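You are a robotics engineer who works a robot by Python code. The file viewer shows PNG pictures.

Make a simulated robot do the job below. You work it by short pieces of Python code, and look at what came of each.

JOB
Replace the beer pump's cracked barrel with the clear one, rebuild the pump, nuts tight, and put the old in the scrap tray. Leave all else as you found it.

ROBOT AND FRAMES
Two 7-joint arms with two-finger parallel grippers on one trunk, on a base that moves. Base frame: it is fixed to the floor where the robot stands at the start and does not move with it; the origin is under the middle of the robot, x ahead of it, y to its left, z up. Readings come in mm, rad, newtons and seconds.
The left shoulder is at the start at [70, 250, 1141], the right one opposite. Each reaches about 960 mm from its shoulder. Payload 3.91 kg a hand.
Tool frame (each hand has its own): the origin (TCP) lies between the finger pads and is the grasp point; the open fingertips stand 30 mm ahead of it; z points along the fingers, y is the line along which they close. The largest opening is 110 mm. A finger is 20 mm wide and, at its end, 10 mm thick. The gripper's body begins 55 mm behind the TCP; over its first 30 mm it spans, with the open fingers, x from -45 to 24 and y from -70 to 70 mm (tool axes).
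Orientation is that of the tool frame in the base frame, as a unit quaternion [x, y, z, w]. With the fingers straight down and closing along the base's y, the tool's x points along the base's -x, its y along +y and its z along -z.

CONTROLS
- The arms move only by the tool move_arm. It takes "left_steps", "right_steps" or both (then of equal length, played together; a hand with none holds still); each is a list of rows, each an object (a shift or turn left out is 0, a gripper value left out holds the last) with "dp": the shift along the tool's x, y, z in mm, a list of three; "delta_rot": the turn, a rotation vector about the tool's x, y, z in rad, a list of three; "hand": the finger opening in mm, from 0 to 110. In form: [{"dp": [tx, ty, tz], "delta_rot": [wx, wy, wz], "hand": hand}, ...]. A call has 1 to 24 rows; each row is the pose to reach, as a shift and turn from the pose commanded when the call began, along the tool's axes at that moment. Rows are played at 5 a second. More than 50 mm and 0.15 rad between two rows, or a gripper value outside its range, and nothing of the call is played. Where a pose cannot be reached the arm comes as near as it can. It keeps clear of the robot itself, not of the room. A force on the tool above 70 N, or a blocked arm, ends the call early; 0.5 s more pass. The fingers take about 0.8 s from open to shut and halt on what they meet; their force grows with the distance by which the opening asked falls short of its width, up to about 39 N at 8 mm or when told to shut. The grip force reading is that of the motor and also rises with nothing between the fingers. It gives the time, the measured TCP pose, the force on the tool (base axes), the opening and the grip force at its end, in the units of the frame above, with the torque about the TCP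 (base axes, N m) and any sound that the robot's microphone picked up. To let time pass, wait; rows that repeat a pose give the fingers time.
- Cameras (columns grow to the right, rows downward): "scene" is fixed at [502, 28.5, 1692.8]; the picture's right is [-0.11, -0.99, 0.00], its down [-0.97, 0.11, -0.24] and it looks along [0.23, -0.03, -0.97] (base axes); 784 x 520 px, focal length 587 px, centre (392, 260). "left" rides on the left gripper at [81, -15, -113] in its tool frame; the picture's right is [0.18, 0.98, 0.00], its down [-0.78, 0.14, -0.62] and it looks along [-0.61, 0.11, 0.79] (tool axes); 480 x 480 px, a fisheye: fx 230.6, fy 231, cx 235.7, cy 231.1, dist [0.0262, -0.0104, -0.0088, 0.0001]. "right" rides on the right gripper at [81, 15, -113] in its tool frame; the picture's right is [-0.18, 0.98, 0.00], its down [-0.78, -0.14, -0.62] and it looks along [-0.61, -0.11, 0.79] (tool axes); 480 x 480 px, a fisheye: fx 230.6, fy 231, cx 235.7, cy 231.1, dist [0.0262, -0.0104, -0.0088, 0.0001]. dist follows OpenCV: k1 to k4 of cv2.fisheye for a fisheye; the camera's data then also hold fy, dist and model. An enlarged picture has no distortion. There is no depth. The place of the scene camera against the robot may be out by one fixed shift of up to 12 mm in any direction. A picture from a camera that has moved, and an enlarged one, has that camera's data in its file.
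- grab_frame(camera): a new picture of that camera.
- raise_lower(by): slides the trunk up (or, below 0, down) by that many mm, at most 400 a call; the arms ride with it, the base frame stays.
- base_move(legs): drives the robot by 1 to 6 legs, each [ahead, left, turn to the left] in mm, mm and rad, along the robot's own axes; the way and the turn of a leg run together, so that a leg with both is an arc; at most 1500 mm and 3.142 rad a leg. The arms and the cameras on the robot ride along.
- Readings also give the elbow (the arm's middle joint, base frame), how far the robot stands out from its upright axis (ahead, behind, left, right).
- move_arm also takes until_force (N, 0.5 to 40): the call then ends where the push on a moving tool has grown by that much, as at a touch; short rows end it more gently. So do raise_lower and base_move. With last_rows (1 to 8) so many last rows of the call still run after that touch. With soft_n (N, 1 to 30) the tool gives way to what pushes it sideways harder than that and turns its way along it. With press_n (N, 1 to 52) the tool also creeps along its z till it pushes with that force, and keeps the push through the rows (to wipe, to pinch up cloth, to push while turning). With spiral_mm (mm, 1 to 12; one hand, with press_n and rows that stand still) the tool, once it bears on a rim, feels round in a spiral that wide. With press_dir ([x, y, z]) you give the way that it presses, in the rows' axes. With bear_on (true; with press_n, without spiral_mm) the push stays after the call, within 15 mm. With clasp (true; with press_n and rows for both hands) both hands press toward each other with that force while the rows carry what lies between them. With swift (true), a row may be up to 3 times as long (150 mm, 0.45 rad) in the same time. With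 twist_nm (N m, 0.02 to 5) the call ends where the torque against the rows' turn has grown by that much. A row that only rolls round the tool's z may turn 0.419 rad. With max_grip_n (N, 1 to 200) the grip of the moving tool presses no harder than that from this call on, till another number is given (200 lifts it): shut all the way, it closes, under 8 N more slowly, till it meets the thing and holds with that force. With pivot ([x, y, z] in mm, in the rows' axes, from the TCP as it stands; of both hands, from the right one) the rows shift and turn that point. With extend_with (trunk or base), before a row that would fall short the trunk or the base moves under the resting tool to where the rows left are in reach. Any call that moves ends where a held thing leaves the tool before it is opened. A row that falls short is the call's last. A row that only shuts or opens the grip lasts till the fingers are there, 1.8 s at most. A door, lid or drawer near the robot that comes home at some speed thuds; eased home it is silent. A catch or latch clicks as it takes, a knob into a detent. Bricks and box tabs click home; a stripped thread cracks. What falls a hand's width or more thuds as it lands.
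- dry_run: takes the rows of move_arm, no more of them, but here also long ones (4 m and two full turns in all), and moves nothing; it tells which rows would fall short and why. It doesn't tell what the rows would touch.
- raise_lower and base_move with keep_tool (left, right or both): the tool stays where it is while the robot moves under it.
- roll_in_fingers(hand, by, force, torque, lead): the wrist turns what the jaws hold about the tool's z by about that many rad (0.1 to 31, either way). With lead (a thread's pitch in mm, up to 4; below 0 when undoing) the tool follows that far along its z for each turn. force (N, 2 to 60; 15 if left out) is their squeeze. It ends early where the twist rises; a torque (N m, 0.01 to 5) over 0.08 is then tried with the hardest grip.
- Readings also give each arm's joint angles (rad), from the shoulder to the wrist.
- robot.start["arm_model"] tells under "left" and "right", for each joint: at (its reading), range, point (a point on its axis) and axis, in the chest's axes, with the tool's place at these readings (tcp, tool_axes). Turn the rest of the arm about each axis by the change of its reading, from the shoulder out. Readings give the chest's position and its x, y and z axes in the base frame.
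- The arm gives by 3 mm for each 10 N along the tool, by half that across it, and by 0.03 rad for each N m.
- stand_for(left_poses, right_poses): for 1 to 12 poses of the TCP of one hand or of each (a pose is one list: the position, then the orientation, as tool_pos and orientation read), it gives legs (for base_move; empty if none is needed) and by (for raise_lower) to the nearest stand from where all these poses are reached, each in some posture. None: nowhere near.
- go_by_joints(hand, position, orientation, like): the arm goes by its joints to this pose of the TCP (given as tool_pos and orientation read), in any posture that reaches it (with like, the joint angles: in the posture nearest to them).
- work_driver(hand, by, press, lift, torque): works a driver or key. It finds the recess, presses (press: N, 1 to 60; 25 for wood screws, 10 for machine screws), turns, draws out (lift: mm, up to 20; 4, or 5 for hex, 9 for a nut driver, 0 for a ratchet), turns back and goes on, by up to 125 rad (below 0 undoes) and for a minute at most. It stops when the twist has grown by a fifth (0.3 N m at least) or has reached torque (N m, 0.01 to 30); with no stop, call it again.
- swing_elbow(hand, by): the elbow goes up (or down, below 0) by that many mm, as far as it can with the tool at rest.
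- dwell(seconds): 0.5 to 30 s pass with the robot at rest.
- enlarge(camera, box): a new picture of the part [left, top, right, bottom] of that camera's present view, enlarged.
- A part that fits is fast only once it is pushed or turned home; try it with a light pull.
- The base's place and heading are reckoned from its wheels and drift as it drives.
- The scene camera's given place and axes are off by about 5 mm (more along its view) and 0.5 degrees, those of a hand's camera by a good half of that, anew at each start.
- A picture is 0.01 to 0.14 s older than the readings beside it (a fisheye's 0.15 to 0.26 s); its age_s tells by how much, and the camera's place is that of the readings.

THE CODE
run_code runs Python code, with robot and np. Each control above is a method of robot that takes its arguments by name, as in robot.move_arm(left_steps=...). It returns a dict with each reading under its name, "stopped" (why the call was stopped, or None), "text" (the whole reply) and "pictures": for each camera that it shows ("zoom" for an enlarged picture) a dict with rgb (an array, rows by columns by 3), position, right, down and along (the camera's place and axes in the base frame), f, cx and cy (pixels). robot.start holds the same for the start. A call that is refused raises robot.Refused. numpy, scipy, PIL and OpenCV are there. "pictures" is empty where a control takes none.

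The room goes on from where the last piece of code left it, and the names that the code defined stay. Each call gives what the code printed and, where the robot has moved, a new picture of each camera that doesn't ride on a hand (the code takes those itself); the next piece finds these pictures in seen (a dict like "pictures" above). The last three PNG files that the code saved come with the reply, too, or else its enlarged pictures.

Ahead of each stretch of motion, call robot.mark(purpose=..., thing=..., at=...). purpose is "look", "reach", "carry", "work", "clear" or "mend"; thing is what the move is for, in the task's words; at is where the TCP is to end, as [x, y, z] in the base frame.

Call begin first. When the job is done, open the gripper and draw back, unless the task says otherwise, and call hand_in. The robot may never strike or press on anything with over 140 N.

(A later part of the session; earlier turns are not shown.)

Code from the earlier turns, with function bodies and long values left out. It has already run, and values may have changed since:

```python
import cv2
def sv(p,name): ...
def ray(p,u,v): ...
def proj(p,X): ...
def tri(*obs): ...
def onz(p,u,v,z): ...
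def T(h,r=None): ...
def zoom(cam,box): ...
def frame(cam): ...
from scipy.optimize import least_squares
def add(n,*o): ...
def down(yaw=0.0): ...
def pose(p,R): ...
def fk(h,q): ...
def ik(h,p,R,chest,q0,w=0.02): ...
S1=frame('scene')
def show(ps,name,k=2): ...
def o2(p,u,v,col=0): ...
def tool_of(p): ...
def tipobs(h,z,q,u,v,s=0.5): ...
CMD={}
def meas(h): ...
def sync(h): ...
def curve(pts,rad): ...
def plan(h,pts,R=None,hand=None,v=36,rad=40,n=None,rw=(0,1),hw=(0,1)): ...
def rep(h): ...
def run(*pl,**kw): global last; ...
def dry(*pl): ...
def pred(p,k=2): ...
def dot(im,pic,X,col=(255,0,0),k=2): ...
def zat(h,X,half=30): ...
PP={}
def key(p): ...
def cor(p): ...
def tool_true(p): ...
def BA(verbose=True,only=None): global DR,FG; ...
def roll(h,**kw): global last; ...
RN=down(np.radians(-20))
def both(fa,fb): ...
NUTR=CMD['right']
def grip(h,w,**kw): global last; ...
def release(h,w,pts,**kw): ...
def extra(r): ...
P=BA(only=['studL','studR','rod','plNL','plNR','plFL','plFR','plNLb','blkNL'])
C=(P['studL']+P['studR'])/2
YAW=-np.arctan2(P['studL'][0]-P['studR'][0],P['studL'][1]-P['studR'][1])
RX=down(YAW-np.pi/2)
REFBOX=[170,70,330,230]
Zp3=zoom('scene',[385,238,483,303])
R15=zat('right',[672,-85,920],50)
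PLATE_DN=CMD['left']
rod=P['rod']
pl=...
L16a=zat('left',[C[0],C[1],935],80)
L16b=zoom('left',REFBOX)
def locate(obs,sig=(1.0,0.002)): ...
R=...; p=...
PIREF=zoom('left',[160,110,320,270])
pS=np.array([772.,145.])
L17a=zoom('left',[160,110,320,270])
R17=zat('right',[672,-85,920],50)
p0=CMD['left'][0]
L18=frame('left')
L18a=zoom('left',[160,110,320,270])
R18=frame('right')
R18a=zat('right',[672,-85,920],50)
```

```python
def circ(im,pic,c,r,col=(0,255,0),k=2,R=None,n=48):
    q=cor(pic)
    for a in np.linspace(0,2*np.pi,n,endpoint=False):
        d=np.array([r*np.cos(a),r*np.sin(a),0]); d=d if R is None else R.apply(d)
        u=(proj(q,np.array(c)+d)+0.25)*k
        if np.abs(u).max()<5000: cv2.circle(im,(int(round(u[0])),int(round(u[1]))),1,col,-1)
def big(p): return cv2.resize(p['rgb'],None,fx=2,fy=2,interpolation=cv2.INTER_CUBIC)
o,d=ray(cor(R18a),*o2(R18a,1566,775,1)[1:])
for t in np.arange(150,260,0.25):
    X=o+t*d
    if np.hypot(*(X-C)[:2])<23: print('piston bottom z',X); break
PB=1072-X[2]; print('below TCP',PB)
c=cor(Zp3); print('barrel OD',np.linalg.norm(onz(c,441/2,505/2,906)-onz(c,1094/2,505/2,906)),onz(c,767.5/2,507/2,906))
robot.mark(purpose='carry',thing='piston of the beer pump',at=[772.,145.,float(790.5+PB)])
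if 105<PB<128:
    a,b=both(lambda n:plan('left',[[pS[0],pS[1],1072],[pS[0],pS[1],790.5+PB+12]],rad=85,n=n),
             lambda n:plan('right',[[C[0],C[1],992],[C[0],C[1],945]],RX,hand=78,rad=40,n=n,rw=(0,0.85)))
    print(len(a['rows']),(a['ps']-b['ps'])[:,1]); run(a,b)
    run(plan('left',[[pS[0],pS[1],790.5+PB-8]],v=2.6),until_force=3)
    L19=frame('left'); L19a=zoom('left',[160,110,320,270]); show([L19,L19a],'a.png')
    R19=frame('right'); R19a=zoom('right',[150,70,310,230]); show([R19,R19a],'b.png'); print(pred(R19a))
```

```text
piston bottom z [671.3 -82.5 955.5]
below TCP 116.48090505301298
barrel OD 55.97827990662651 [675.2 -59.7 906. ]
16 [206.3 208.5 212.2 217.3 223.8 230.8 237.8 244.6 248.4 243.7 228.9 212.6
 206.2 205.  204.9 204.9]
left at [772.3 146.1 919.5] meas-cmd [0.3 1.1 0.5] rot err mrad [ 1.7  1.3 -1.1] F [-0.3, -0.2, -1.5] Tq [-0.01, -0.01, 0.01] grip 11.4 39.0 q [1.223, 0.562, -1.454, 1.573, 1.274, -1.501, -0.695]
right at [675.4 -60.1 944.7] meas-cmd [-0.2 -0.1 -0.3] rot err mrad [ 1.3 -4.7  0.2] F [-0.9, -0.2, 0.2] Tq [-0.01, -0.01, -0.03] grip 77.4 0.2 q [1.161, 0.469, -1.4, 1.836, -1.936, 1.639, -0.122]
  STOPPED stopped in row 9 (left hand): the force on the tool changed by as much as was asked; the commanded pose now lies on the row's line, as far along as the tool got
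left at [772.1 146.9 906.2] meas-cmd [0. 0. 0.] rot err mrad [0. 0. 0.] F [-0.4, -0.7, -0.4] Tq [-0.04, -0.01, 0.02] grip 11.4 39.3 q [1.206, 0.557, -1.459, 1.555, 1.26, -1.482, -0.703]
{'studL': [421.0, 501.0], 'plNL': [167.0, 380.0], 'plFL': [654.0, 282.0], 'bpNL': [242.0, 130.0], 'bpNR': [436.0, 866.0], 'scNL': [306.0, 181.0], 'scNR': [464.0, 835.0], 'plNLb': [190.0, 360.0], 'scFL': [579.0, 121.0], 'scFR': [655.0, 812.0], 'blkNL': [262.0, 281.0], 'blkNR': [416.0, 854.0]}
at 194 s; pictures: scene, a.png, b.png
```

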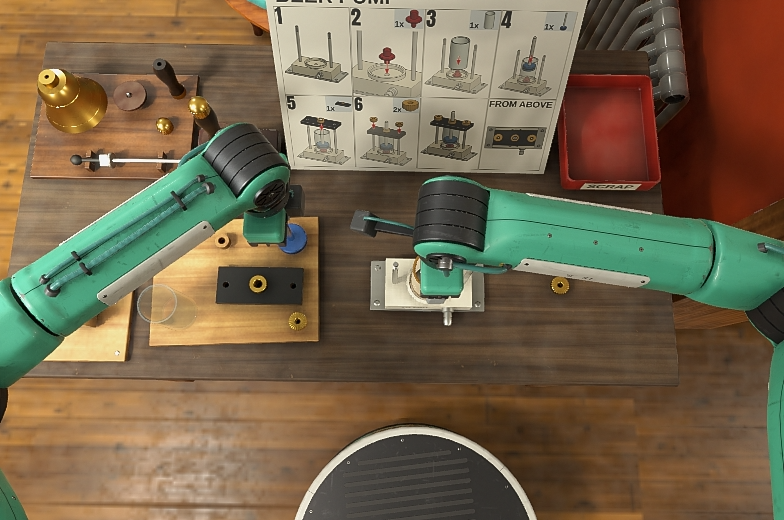

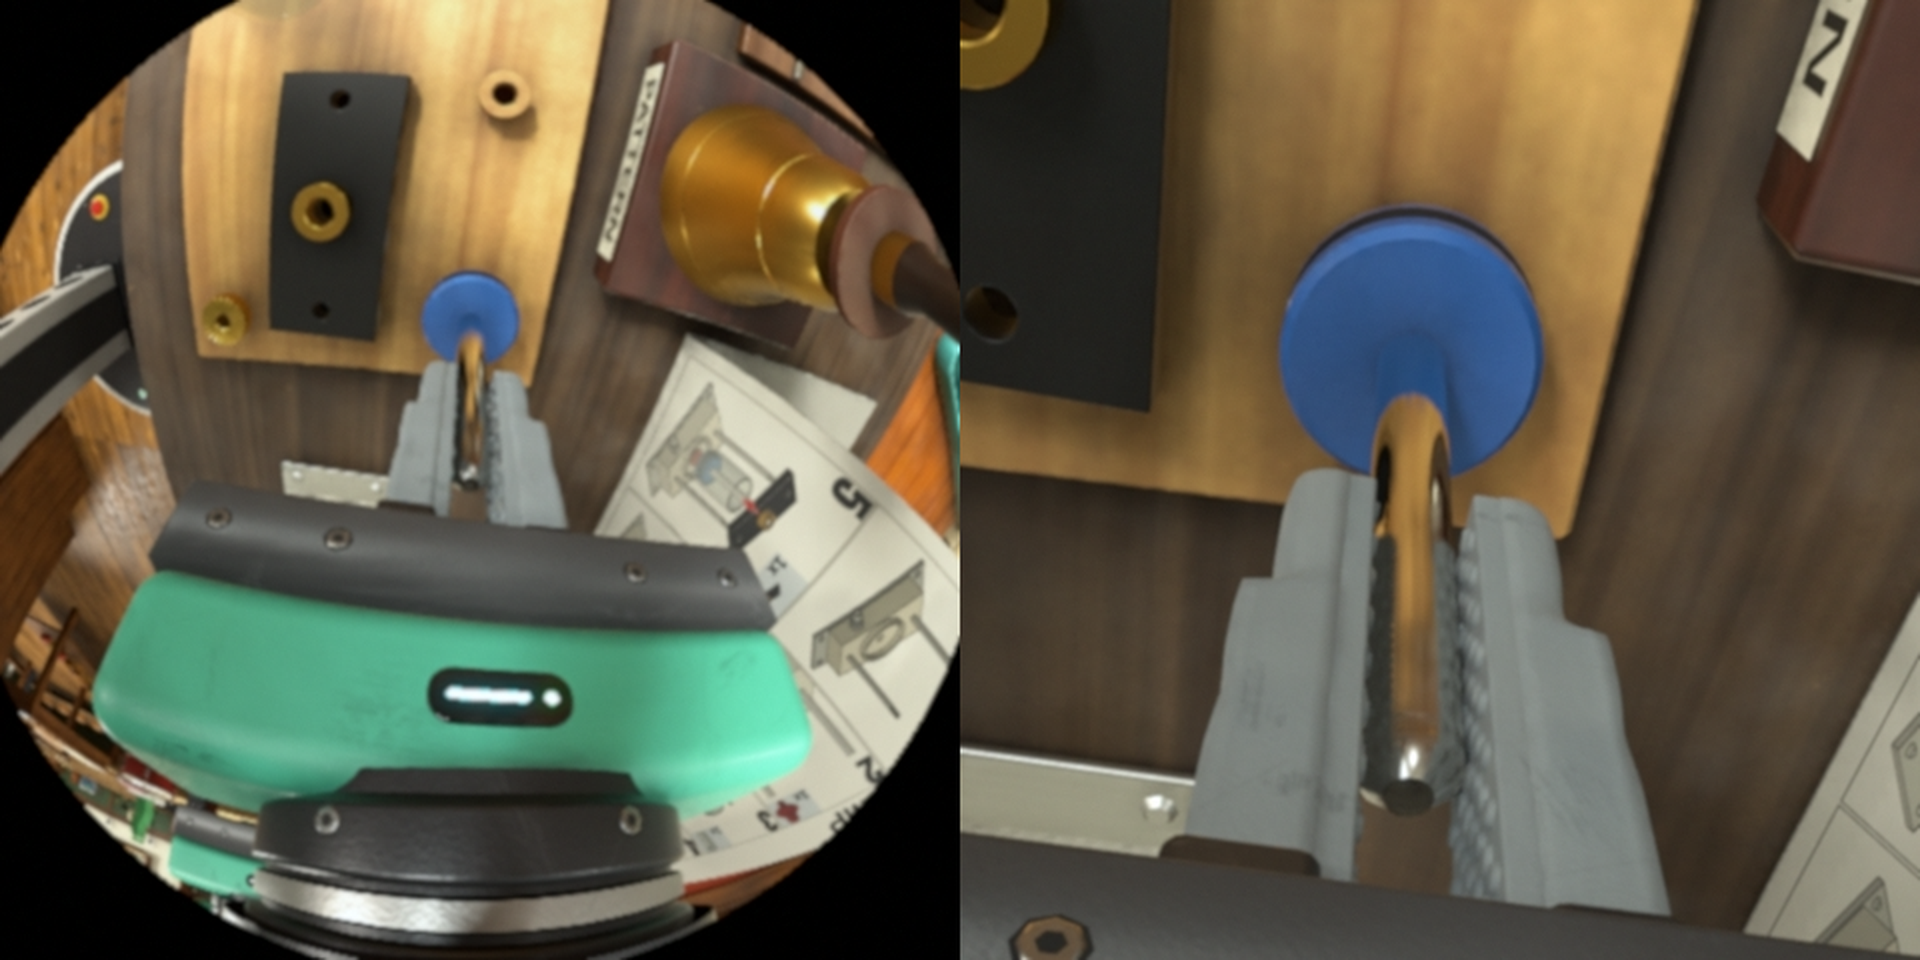

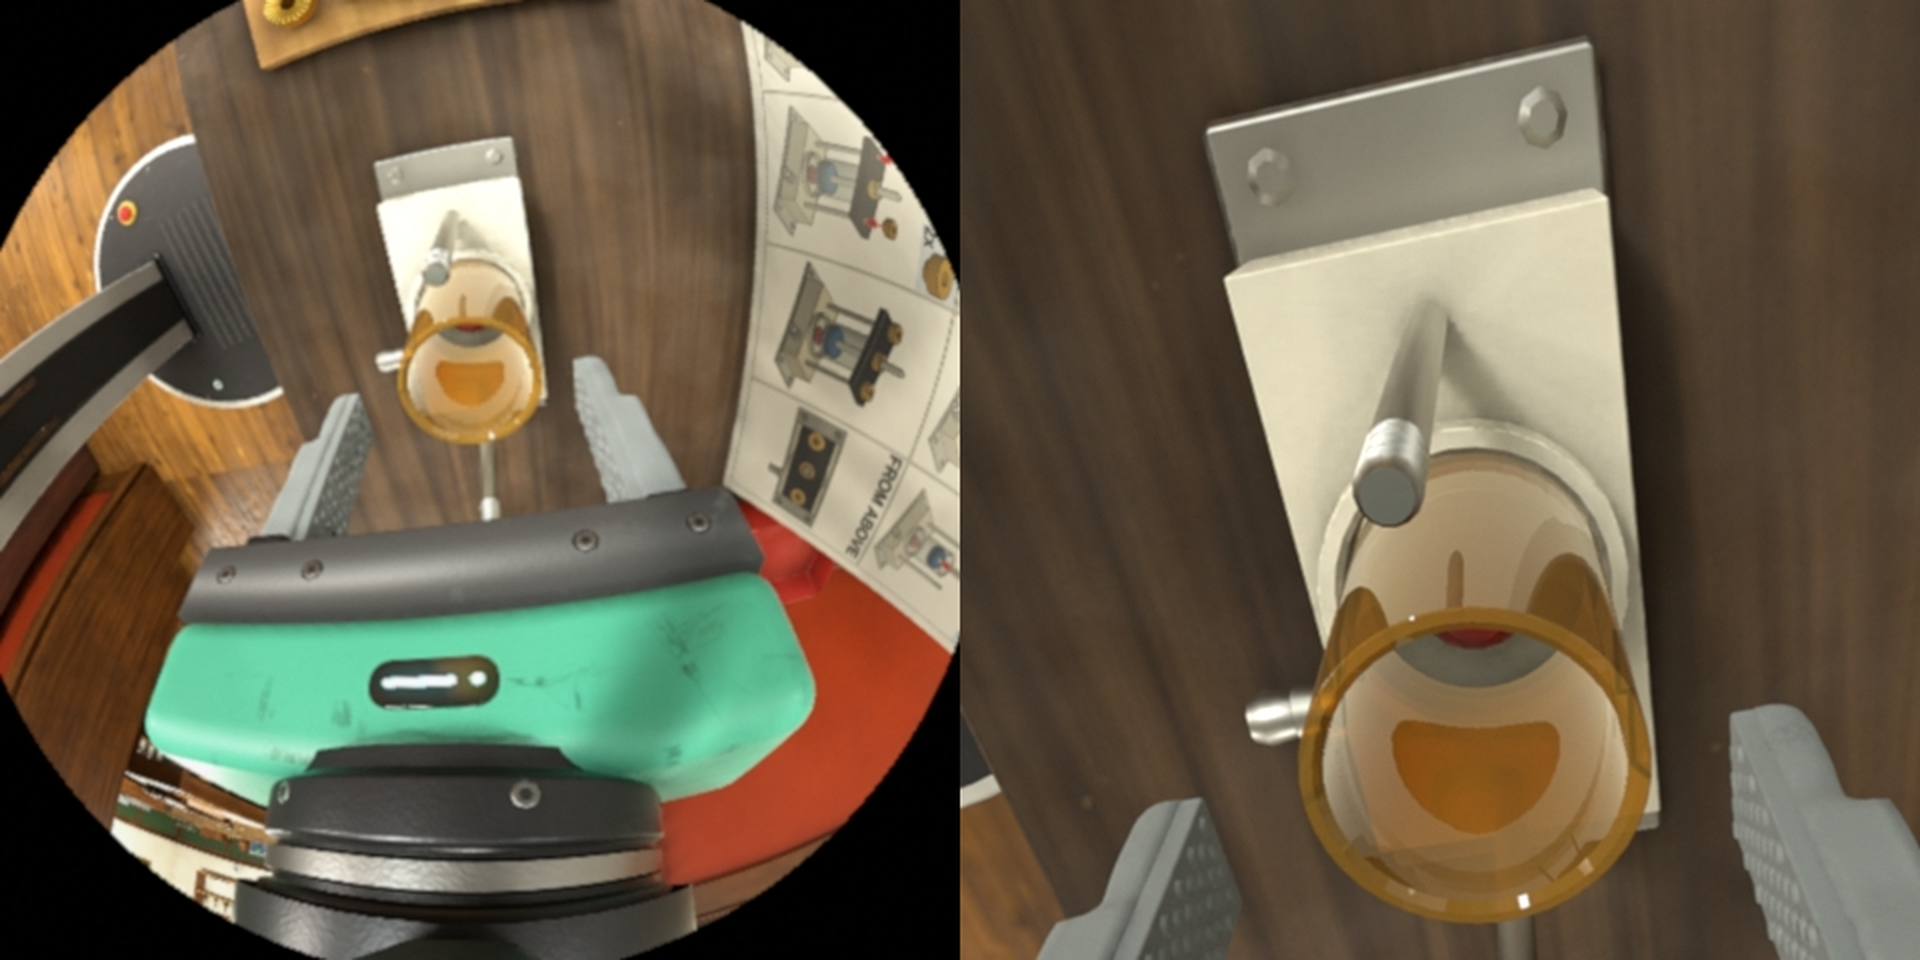

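```python
PIST_DN=CMD['left']
p,R=locate([('studL',o2(R19a,1387,493,1)),('scNL',o2(R19a,1269,176,1)),('scFL',o2(R19a,1542,117,1)),('blkNL',o2(R19a,1225,279,1))])
print(p,1000*(R*RX.inv()).as_rotvec()); CMD['right']=(p,R)
nb=P['nbTop'].copy(); print(nb)
robot.mark(purpose='reach',thing='cracked barrel',at=[float(C[0]),float(C[1]),895.])
a=release('left',30,[PIST_DN[0]+[0,0,85],[nb[0],nb[1],985],[nb[0],nb[1],925]],R=RX,hand=78,hw=(0.25,0.8),rad=[30,55],rw=(0.2,0.8))
b=plan('right',[[C[0],C[1],895]],RX,hand=68,n=len(a['rows']),hw=(0.3,1))
run(a,b)
L20=frame('left'); L20a=zoom('left',[160,100,320,260]); R20a=zoom('right',[150,110,310,270]); show([L20a,R20a],'a.png')
```

```text
locate [-0.7 -0.4  0.3] [-0.1  0.3 -0.2] res [0.4 0.4 0.3 0.6]
[675.3 -60.6 944.9] [ 1.  -4.4  0.4]
[675.6 325.7 882. ]
left at [675.5 325.6 925. ] meas-cmd [-0.1 -0.1 -0. ] rot err mrad [-2.4 -7.  -0.3] F [0.1, -0.6, 0.2] Tq [0.03, 0.02, -0.03] grip 75.8 0.0 q [1.14, 1.063, -1.421, 1.922, 1.29, -1.421, -0.834]
right at [675.7 -59.3 895.8] meas-cmd [0.1 0.6 0.8] rot err mrad [-2.5  0.   0.5] F [0.5, 0.3, -0.3] Tq [-0.02, -0.02, -0.02] grip 67.1 0.0 q [1.1, 0.459, -1.447, 1.778, -2.004, 1.566, -0.15]
at 198 s; pictures: scene, a.png
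```

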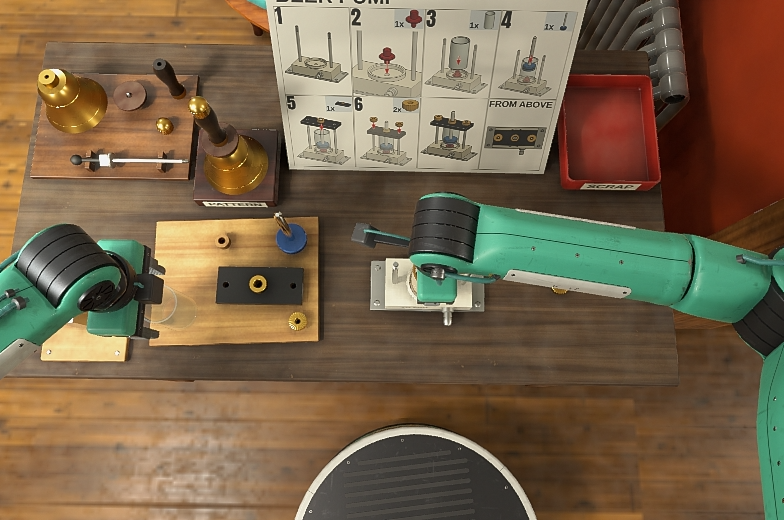

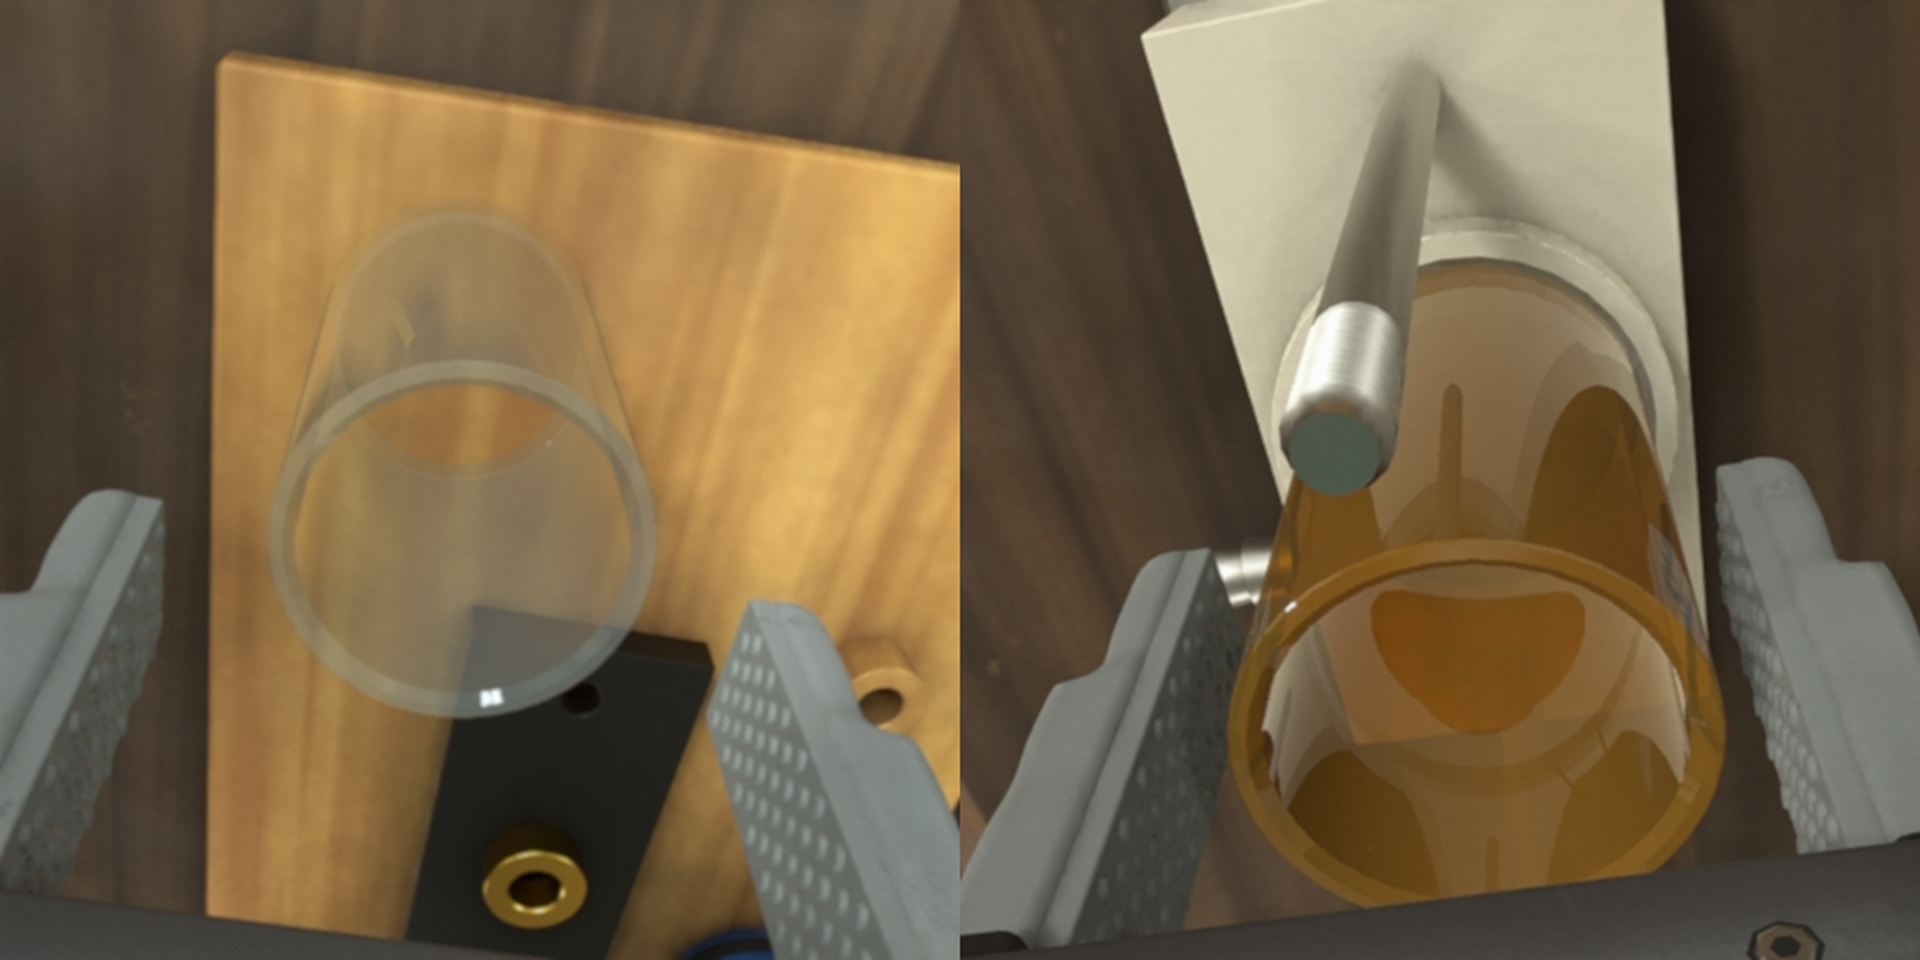

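```python
def fitrim(pic,ext,c0,r=28,R=None):
    # ext: left,right,top,bottom pixel extremes (2x picture); None to skip
    q=cor(pic); a=np.linspace(0,2*np.pi,360); D=np.stack([r*np.cos(a),r*np.sin(a),0*a],1)
    if R is not None: D=R.apply(D)
    def f(c):
        w=c+D-q['position']; z=w@q['along']; u=(q['cx']+q['f']*(w@q['right'])/z+0.25)*2; v=(q['cy']+q['f']*(w@q['down'])/z+0.25)*2
        return [m-e for m,e in zip((u.min(),u.max(),v.min(),v.max()),ext) if e is not None]
    s=least_squares(f,np.array(c0,float)); return s.x,s.fun
c,e=fitrim(L20a,(269,658,360,718),nb); p,R=tool_true(L20); print('new barrel',c,e,'tool',p,R.inv().apply(c-p)); NB=c; NBtool=(p,R)
c,e=fitrim(R19a,(1299-960,1651-960,606,923),[675,-60,906]); print('old barrel',c,e)
robot.mark(purpose='work',thing='cracked barrel',at=[float(C[0]),float(C[1]),1035.])
grip('right',0,max_grip_n=25)
p0=CMD['right'][0]
run(plan('right',[p0+[0,0,30]],v=6),until_force=20)
R21a=zoom('right',[150,110,310,270]); show([frame('right'),R21a],'a.png')
```

```text
new barrel [675.7 327.8 880.6] [-0.5  0.5  0.5 -0.6] tool [673.9 326.1 924.4] [ 2.   1.3 43.9]
old barrel [676.1 -60.4 904.9] [-0.4  0.4  0.4 -0.5]
  >> left_mean force : [-0.14, -0.16, -0.03]
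  >> right_mean force : [-0.16, -0.14, 0.4]
right at [675.9 -58.5 896. ] meas-cmd [0.2 1.4 1. ] rot err mrad [-3.7  1.6 -0.6] F [0.1, 0.2, 1.0] Tq [0.07, -0.05, -0.01] grip 53.8 23.5 q [1.101, 0.459, -1.447, 1.777, -2.002, 1.569, -0.15]
right at [675.7 -59.3 924.2] meas-cmd [ 0.   0.7 -0.8] rot err mrad [-5.2  4.4  0.2] F [-1.0, -0.2, -0.7] Tq [-0.03, 0.02, 0.04] grip 53.8 23.6 q [1.136, 0.463, -1.421, 1.808, -1.96, 1.613, -0.134]
at 201 s; pictures: scene, a.png
```

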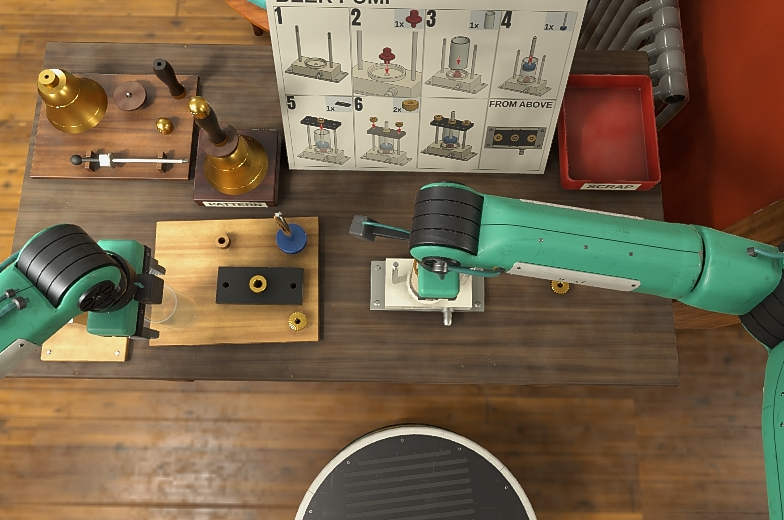

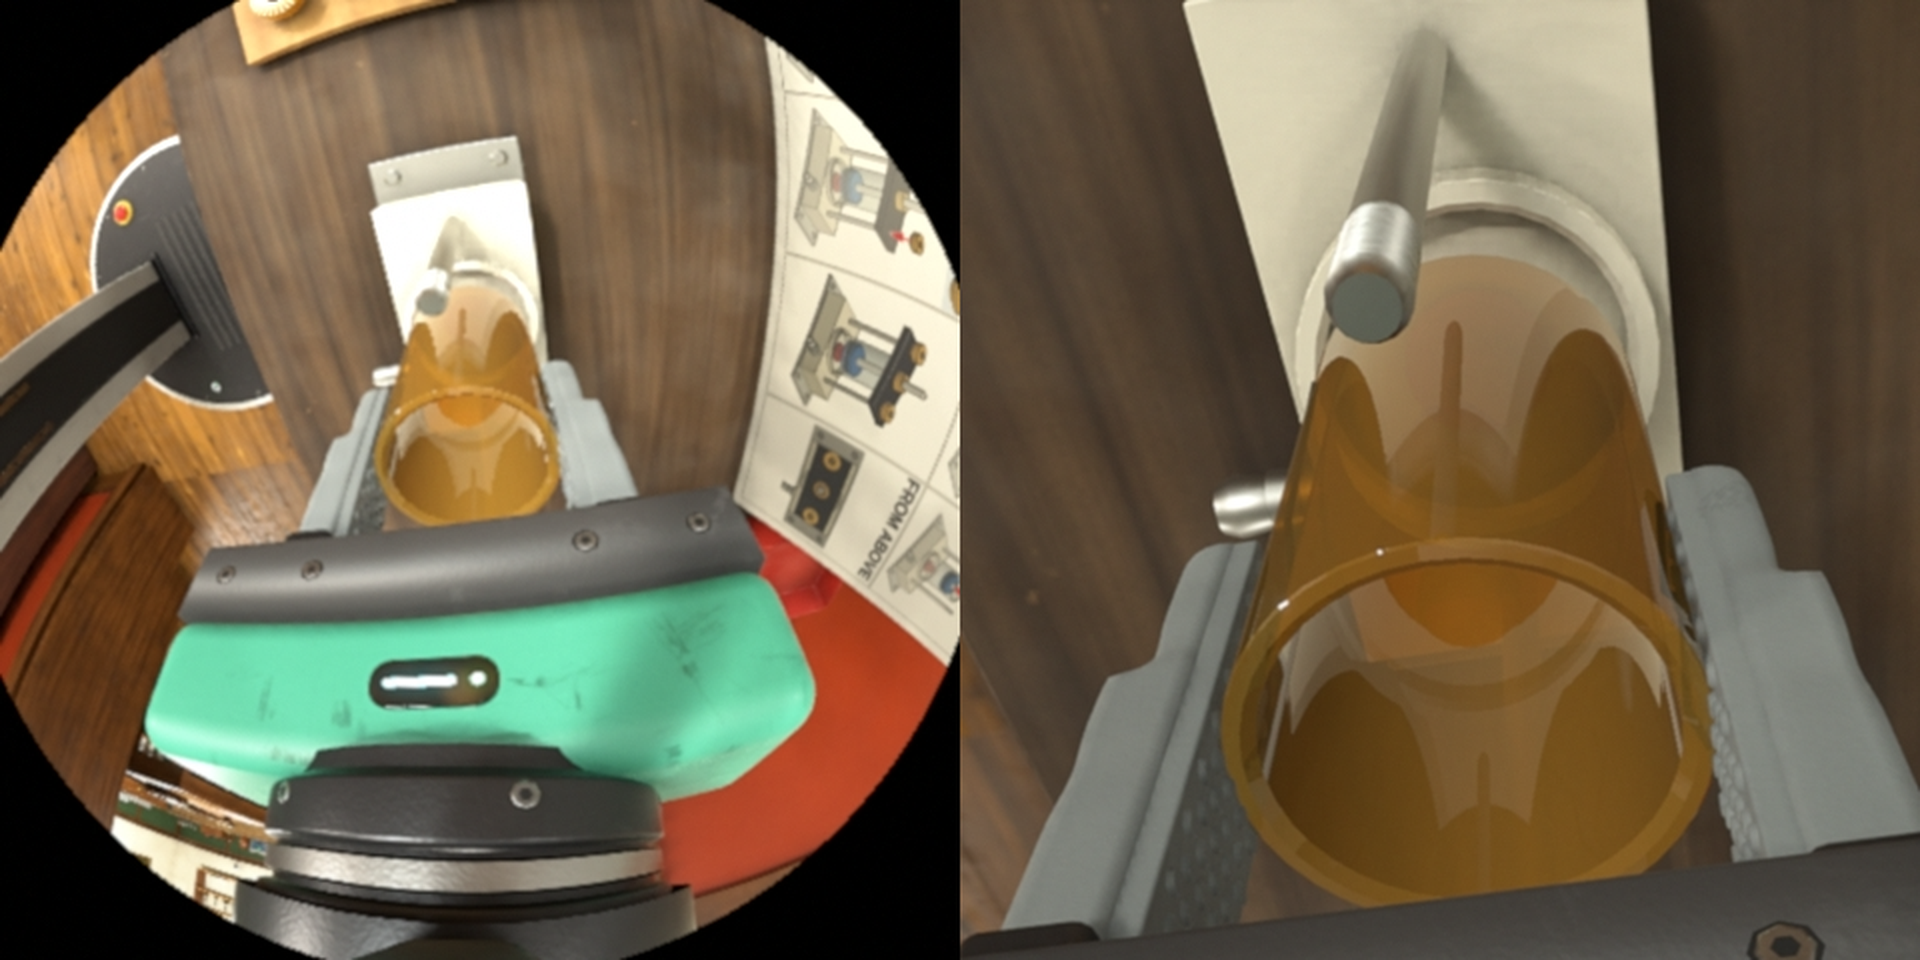

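```python
Sc=cor(S1); e0=onz(Sc,544,173,781); nrm=np.array([np.sin(-YAW),np.cos(YAW),0])
e1=onz(Sc,289,169,781); nrm=(e1-e0)/np.linalg.norm(e1-e0)
o,d=ray(Sc,581,0); X=o+d*((e0-o)@nrm)/(d@nrm); print('card edge',e0,X)
sc=np.array([872.,-392.])
CMD['left']=NBtool
a,b=both(lambda n:plan('right',[[C[0],C[1],1048],[sc[0],sc[1],1040],[sc[0],sc[1],882]],RN,rad=[35,85],n=n,rw=(0.2,0.65),v=44),
         lambda n:plan('left',[[NB[0],NB[1],871.5]],RX,hand=68,n=n,hw=(0.4,1)))
print(len(a['rows'])); print(a['ps']); dry(a,b)
```

```text
card edge [ 842.8 -275.9  781. ] [1001.  -296.5 1003.8]
24
[[ 675.6  -59.9  927.6]
 [ 675.6  -59.9  935.3]
 [ 675.6  -59.9  948.1]
 [ 675.6  -59.9  966.1]
 [ 675.6  -59.9  989.3]
 [ 675.7  -60.1 1017.6]
 [ 684.2  -74.5 1044.3]
 [ 702.8 -105.9 1046.9]
 [ 721.7 -137.8 1046.1]
 [ 740.5 -169.6 1045.4]
 [ 759.3 -201.5 1044.6]
 [ 778.2 -233.4 1043.8]
 [ 797.  -265.2 1043.1]
 [ 815.9 -297.1 1042.3]
 [ 834.7 -328.9 1041.1]
 [ 852.7 -359.4 1031.2]
 [ 866.2 -382.1 1006.1]
 [ 871.3 -390.8  974.5]
 [ 872.  -392.   946.3]
 [ 872.  -392.   923.1]
 [ 872.  -392.   905.1]
 [ 872.  -392.   892.3]
 [ 872.  -392.   884.6]
 [ 872.  -392.   882. ]]
every row is in reach
at 201 s; pictures: scene
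```

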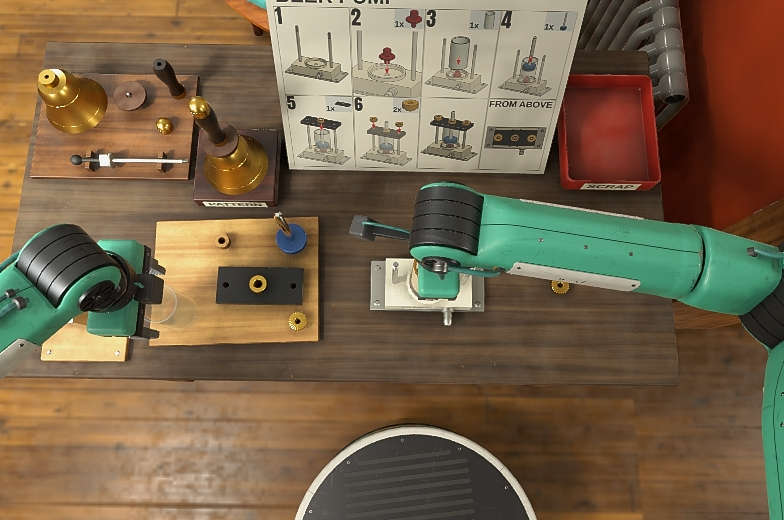

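```python
robot.mark(purpose='carry',thing='cracked barrel to the scrap tray',at=[872.,-392.,866.])
run(a,b)
run(plan('right',[[sc[0],sc[1],857]],v=3),until_force=3)
R22=frame('right'); L22=frame('left'); L22a=zoom('left',[160,110,320,270]); show([R22,L22a],'a.png')
Zp4=zoom('scene',[380,250,478,315]); show([Zp4],'b.png')
```

```text
Traceback (most recent call last):
  File "code41", line 2, in <module>
    run(a,b)
    ~~~^^^^^
  File "code15", line 50, in run
    last=robot.move_arm(**{p['h']+'_steps':p['rows'] for p in pl},**kw); extra(last)
Refused: row 8 steps farther than a row can; nothing moved
at 201 s; pictures: scene
```

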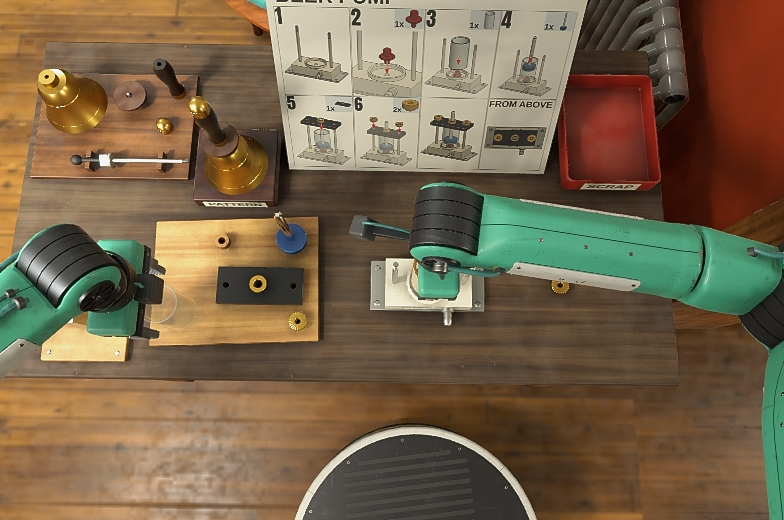

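```python
a,b=both(lambda n:plan('right',[[C[0],C[1],1048],[sc[0],sc[1],1040],[sc[0],sc[1],882]],RN,rad=[35,85],n=n,rw=(0.13,0.74),v=44),
         lambda n:plan('left',[[NB[0],NB[1],871.5]],RX,hand=68,n=n,hw=(0.4,1)))
print(len(a['rows']),np.abs(np.diff([r['delta_rot'][2] for r in a['rows']])).max())
run(a,b)
run(plan('right',[[sc[0],sc[1],857]],v=3),until_force=3)
R22=frame('right'); L22=frame('left'); L22a=zoom('left',[160,110,320,270]); show([R22,L22a],'a.png')
Zp4=zoom('scene',[380,250,478,315]); show([Zp4],'b.png')
```

```text
22 0.1436579837835491
right at [ 872.  -391.5  881.9] meas-cmd [ 0.   0.5 -0.1] rot err mrad [-0.8  3.1  0.7] F [-0.1, 0.7, -0.1] Tq [-0.01, 0.03, -0.01] grip 53.8 23.2 q [1.192, 0.705, -1.372, 1.054, -1.798, 1.386, -2.45]
left at [676.2 327.3 871.4] meas-cmd [ 0.5 -0.5 -0.1] rot err mrad [ 2.6  5.3 -1. ] F [0.7, 0.7, 0.0] Tq [-0.02, -0.02, 0.03] grip 67.7 0.0 q [1.063, 1.028, -1.45, 1.847, 1.229, -1.344, -0.855]
  STOPPED stopped in row 9 (right hand): the force on the tool changed by as much as was asked; the commanded pose now lies on the row's line, as far along as the tool got
right at [ 872.1 -391.4  865.1] meas-cmd [0. 0. 0.] rot err mrad [0. 0. 0.] F [-1.0, -1.2, -0.6] Tq [0.01, 0.0, -0.03] grip 53.8 23.1 q [1.173, 0.691, -1.377, 1.031, -1.801, 1.36, -2.459]
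at 209 s; pictures: scene, a.png, b.png
```

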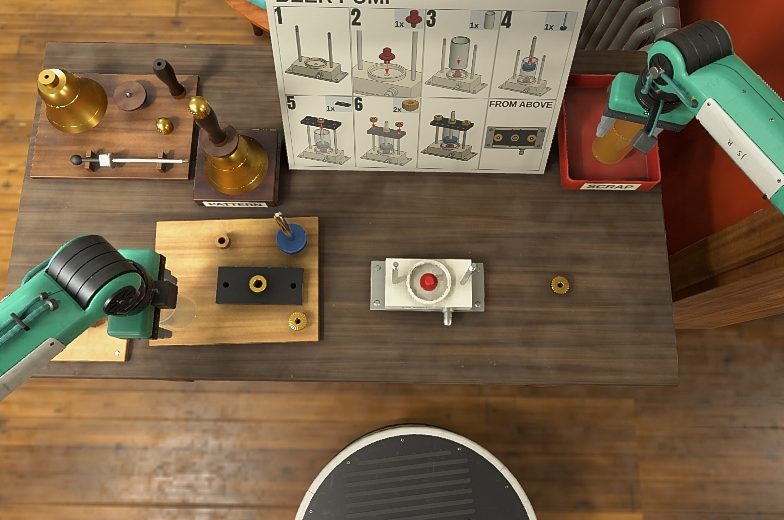

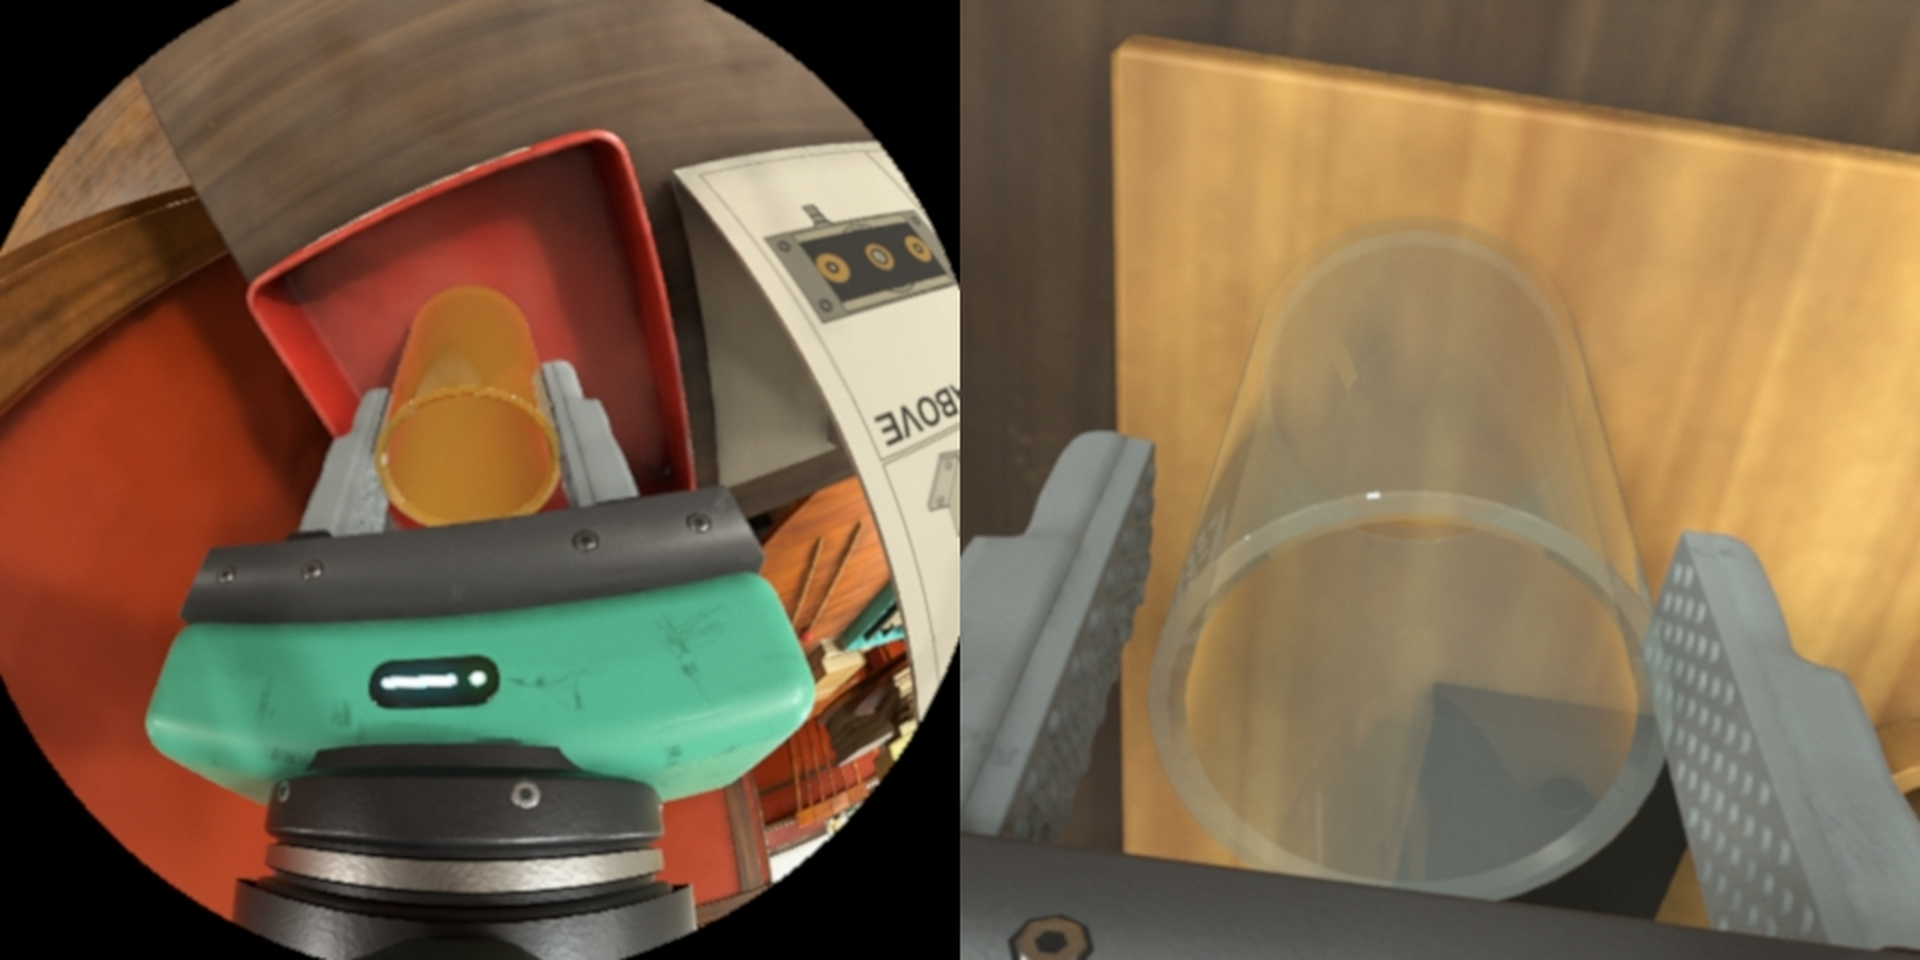

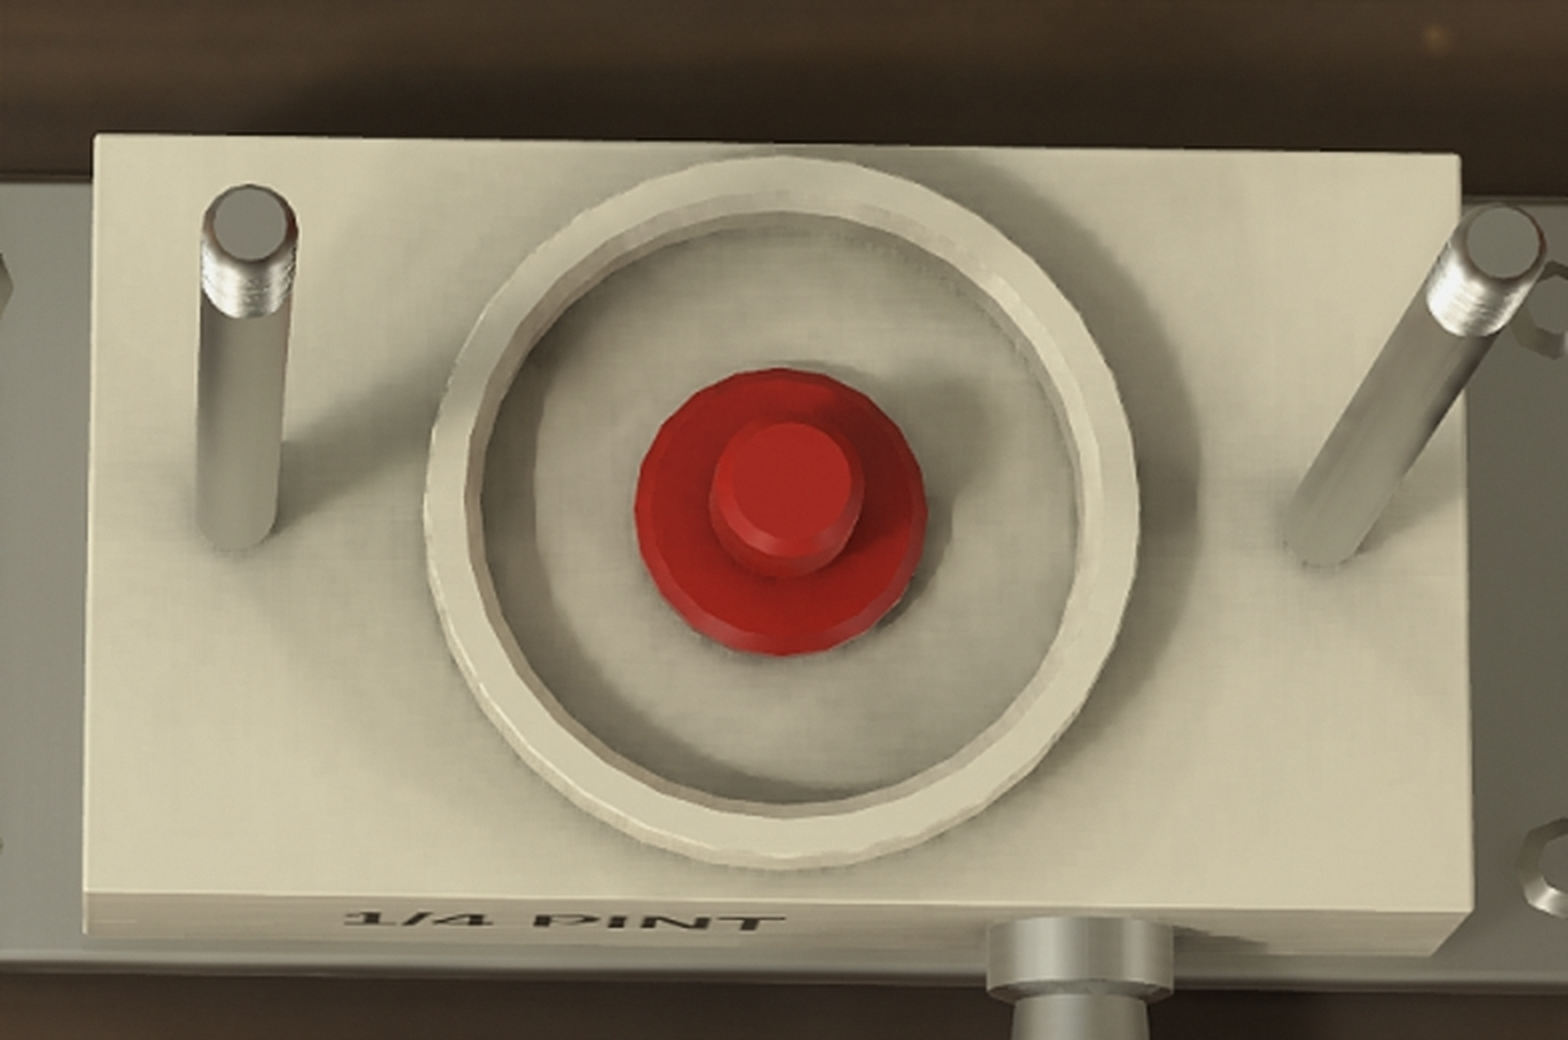

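```python
p,R=tool_true(L22); c,e=fitrim(L22a,(1149-960,1671-960,490,None),NB); print('rim in tool',R.inv().apply(c-p),c)
robot.mark(purpose='clear',thing='cracked barrel',at=[651.,-265.,968.])
p0=CMD['right'][0]
a=release('right',74,[p0+[0,0,105],[NUTR[0][0],NUTR[0][1],968]],R=RN,hand=44,hw=(0.4,0.9),rad=45)
run(a,max_grip_n=200)
robot.mark(purpose='reach',thing='clear barrel',at=[float(NB[0]),float(NB[1]),871.5])
grip('left',0,max_grip_n=30)
L23=frame('left'); L23a=zoom('left',[160,110,320,270]); show([L22a,L23a],'a.png')
sv(zoom('scene',[540,55,700,200]),'b.png')
```

```text
rim in tool [ 0.3 -0.2 -8.6] [675.8 326.9 880.2]
right at [ 650.3 -265.4  968.2] meas-cmd [-1.3  0.1  0.2] rot err mrad [ 1.3 -4.1 -2. ] F [-0.4, 0.0, -0.4] Tq [0.01, 0.02, -0.02] grip 44.7 0.2 q [1.164, 0.993, -1.361, 2.053, -1.833, 1.548, -1.752]
  >> left_mean force : [-0.04, 0.17, 0.14]
  >> right_mean force : [-0.05, 0.13, -0.01]
left at [676.4 327.4 871.8] meas-cmd [ 0.7 -0.4  0.3] rot err mrad [ 2.1  8.1 -0.2] F [0.2, -0.4, 0.3] Tq [0.01, -0.02, 0.02] grip 54.2 26.7 q [1.065, 1.026, -1.45, 1.843, 1.234, -1.346, -0.857]
at 214 s; pictures: scene, a.png, b.png
```

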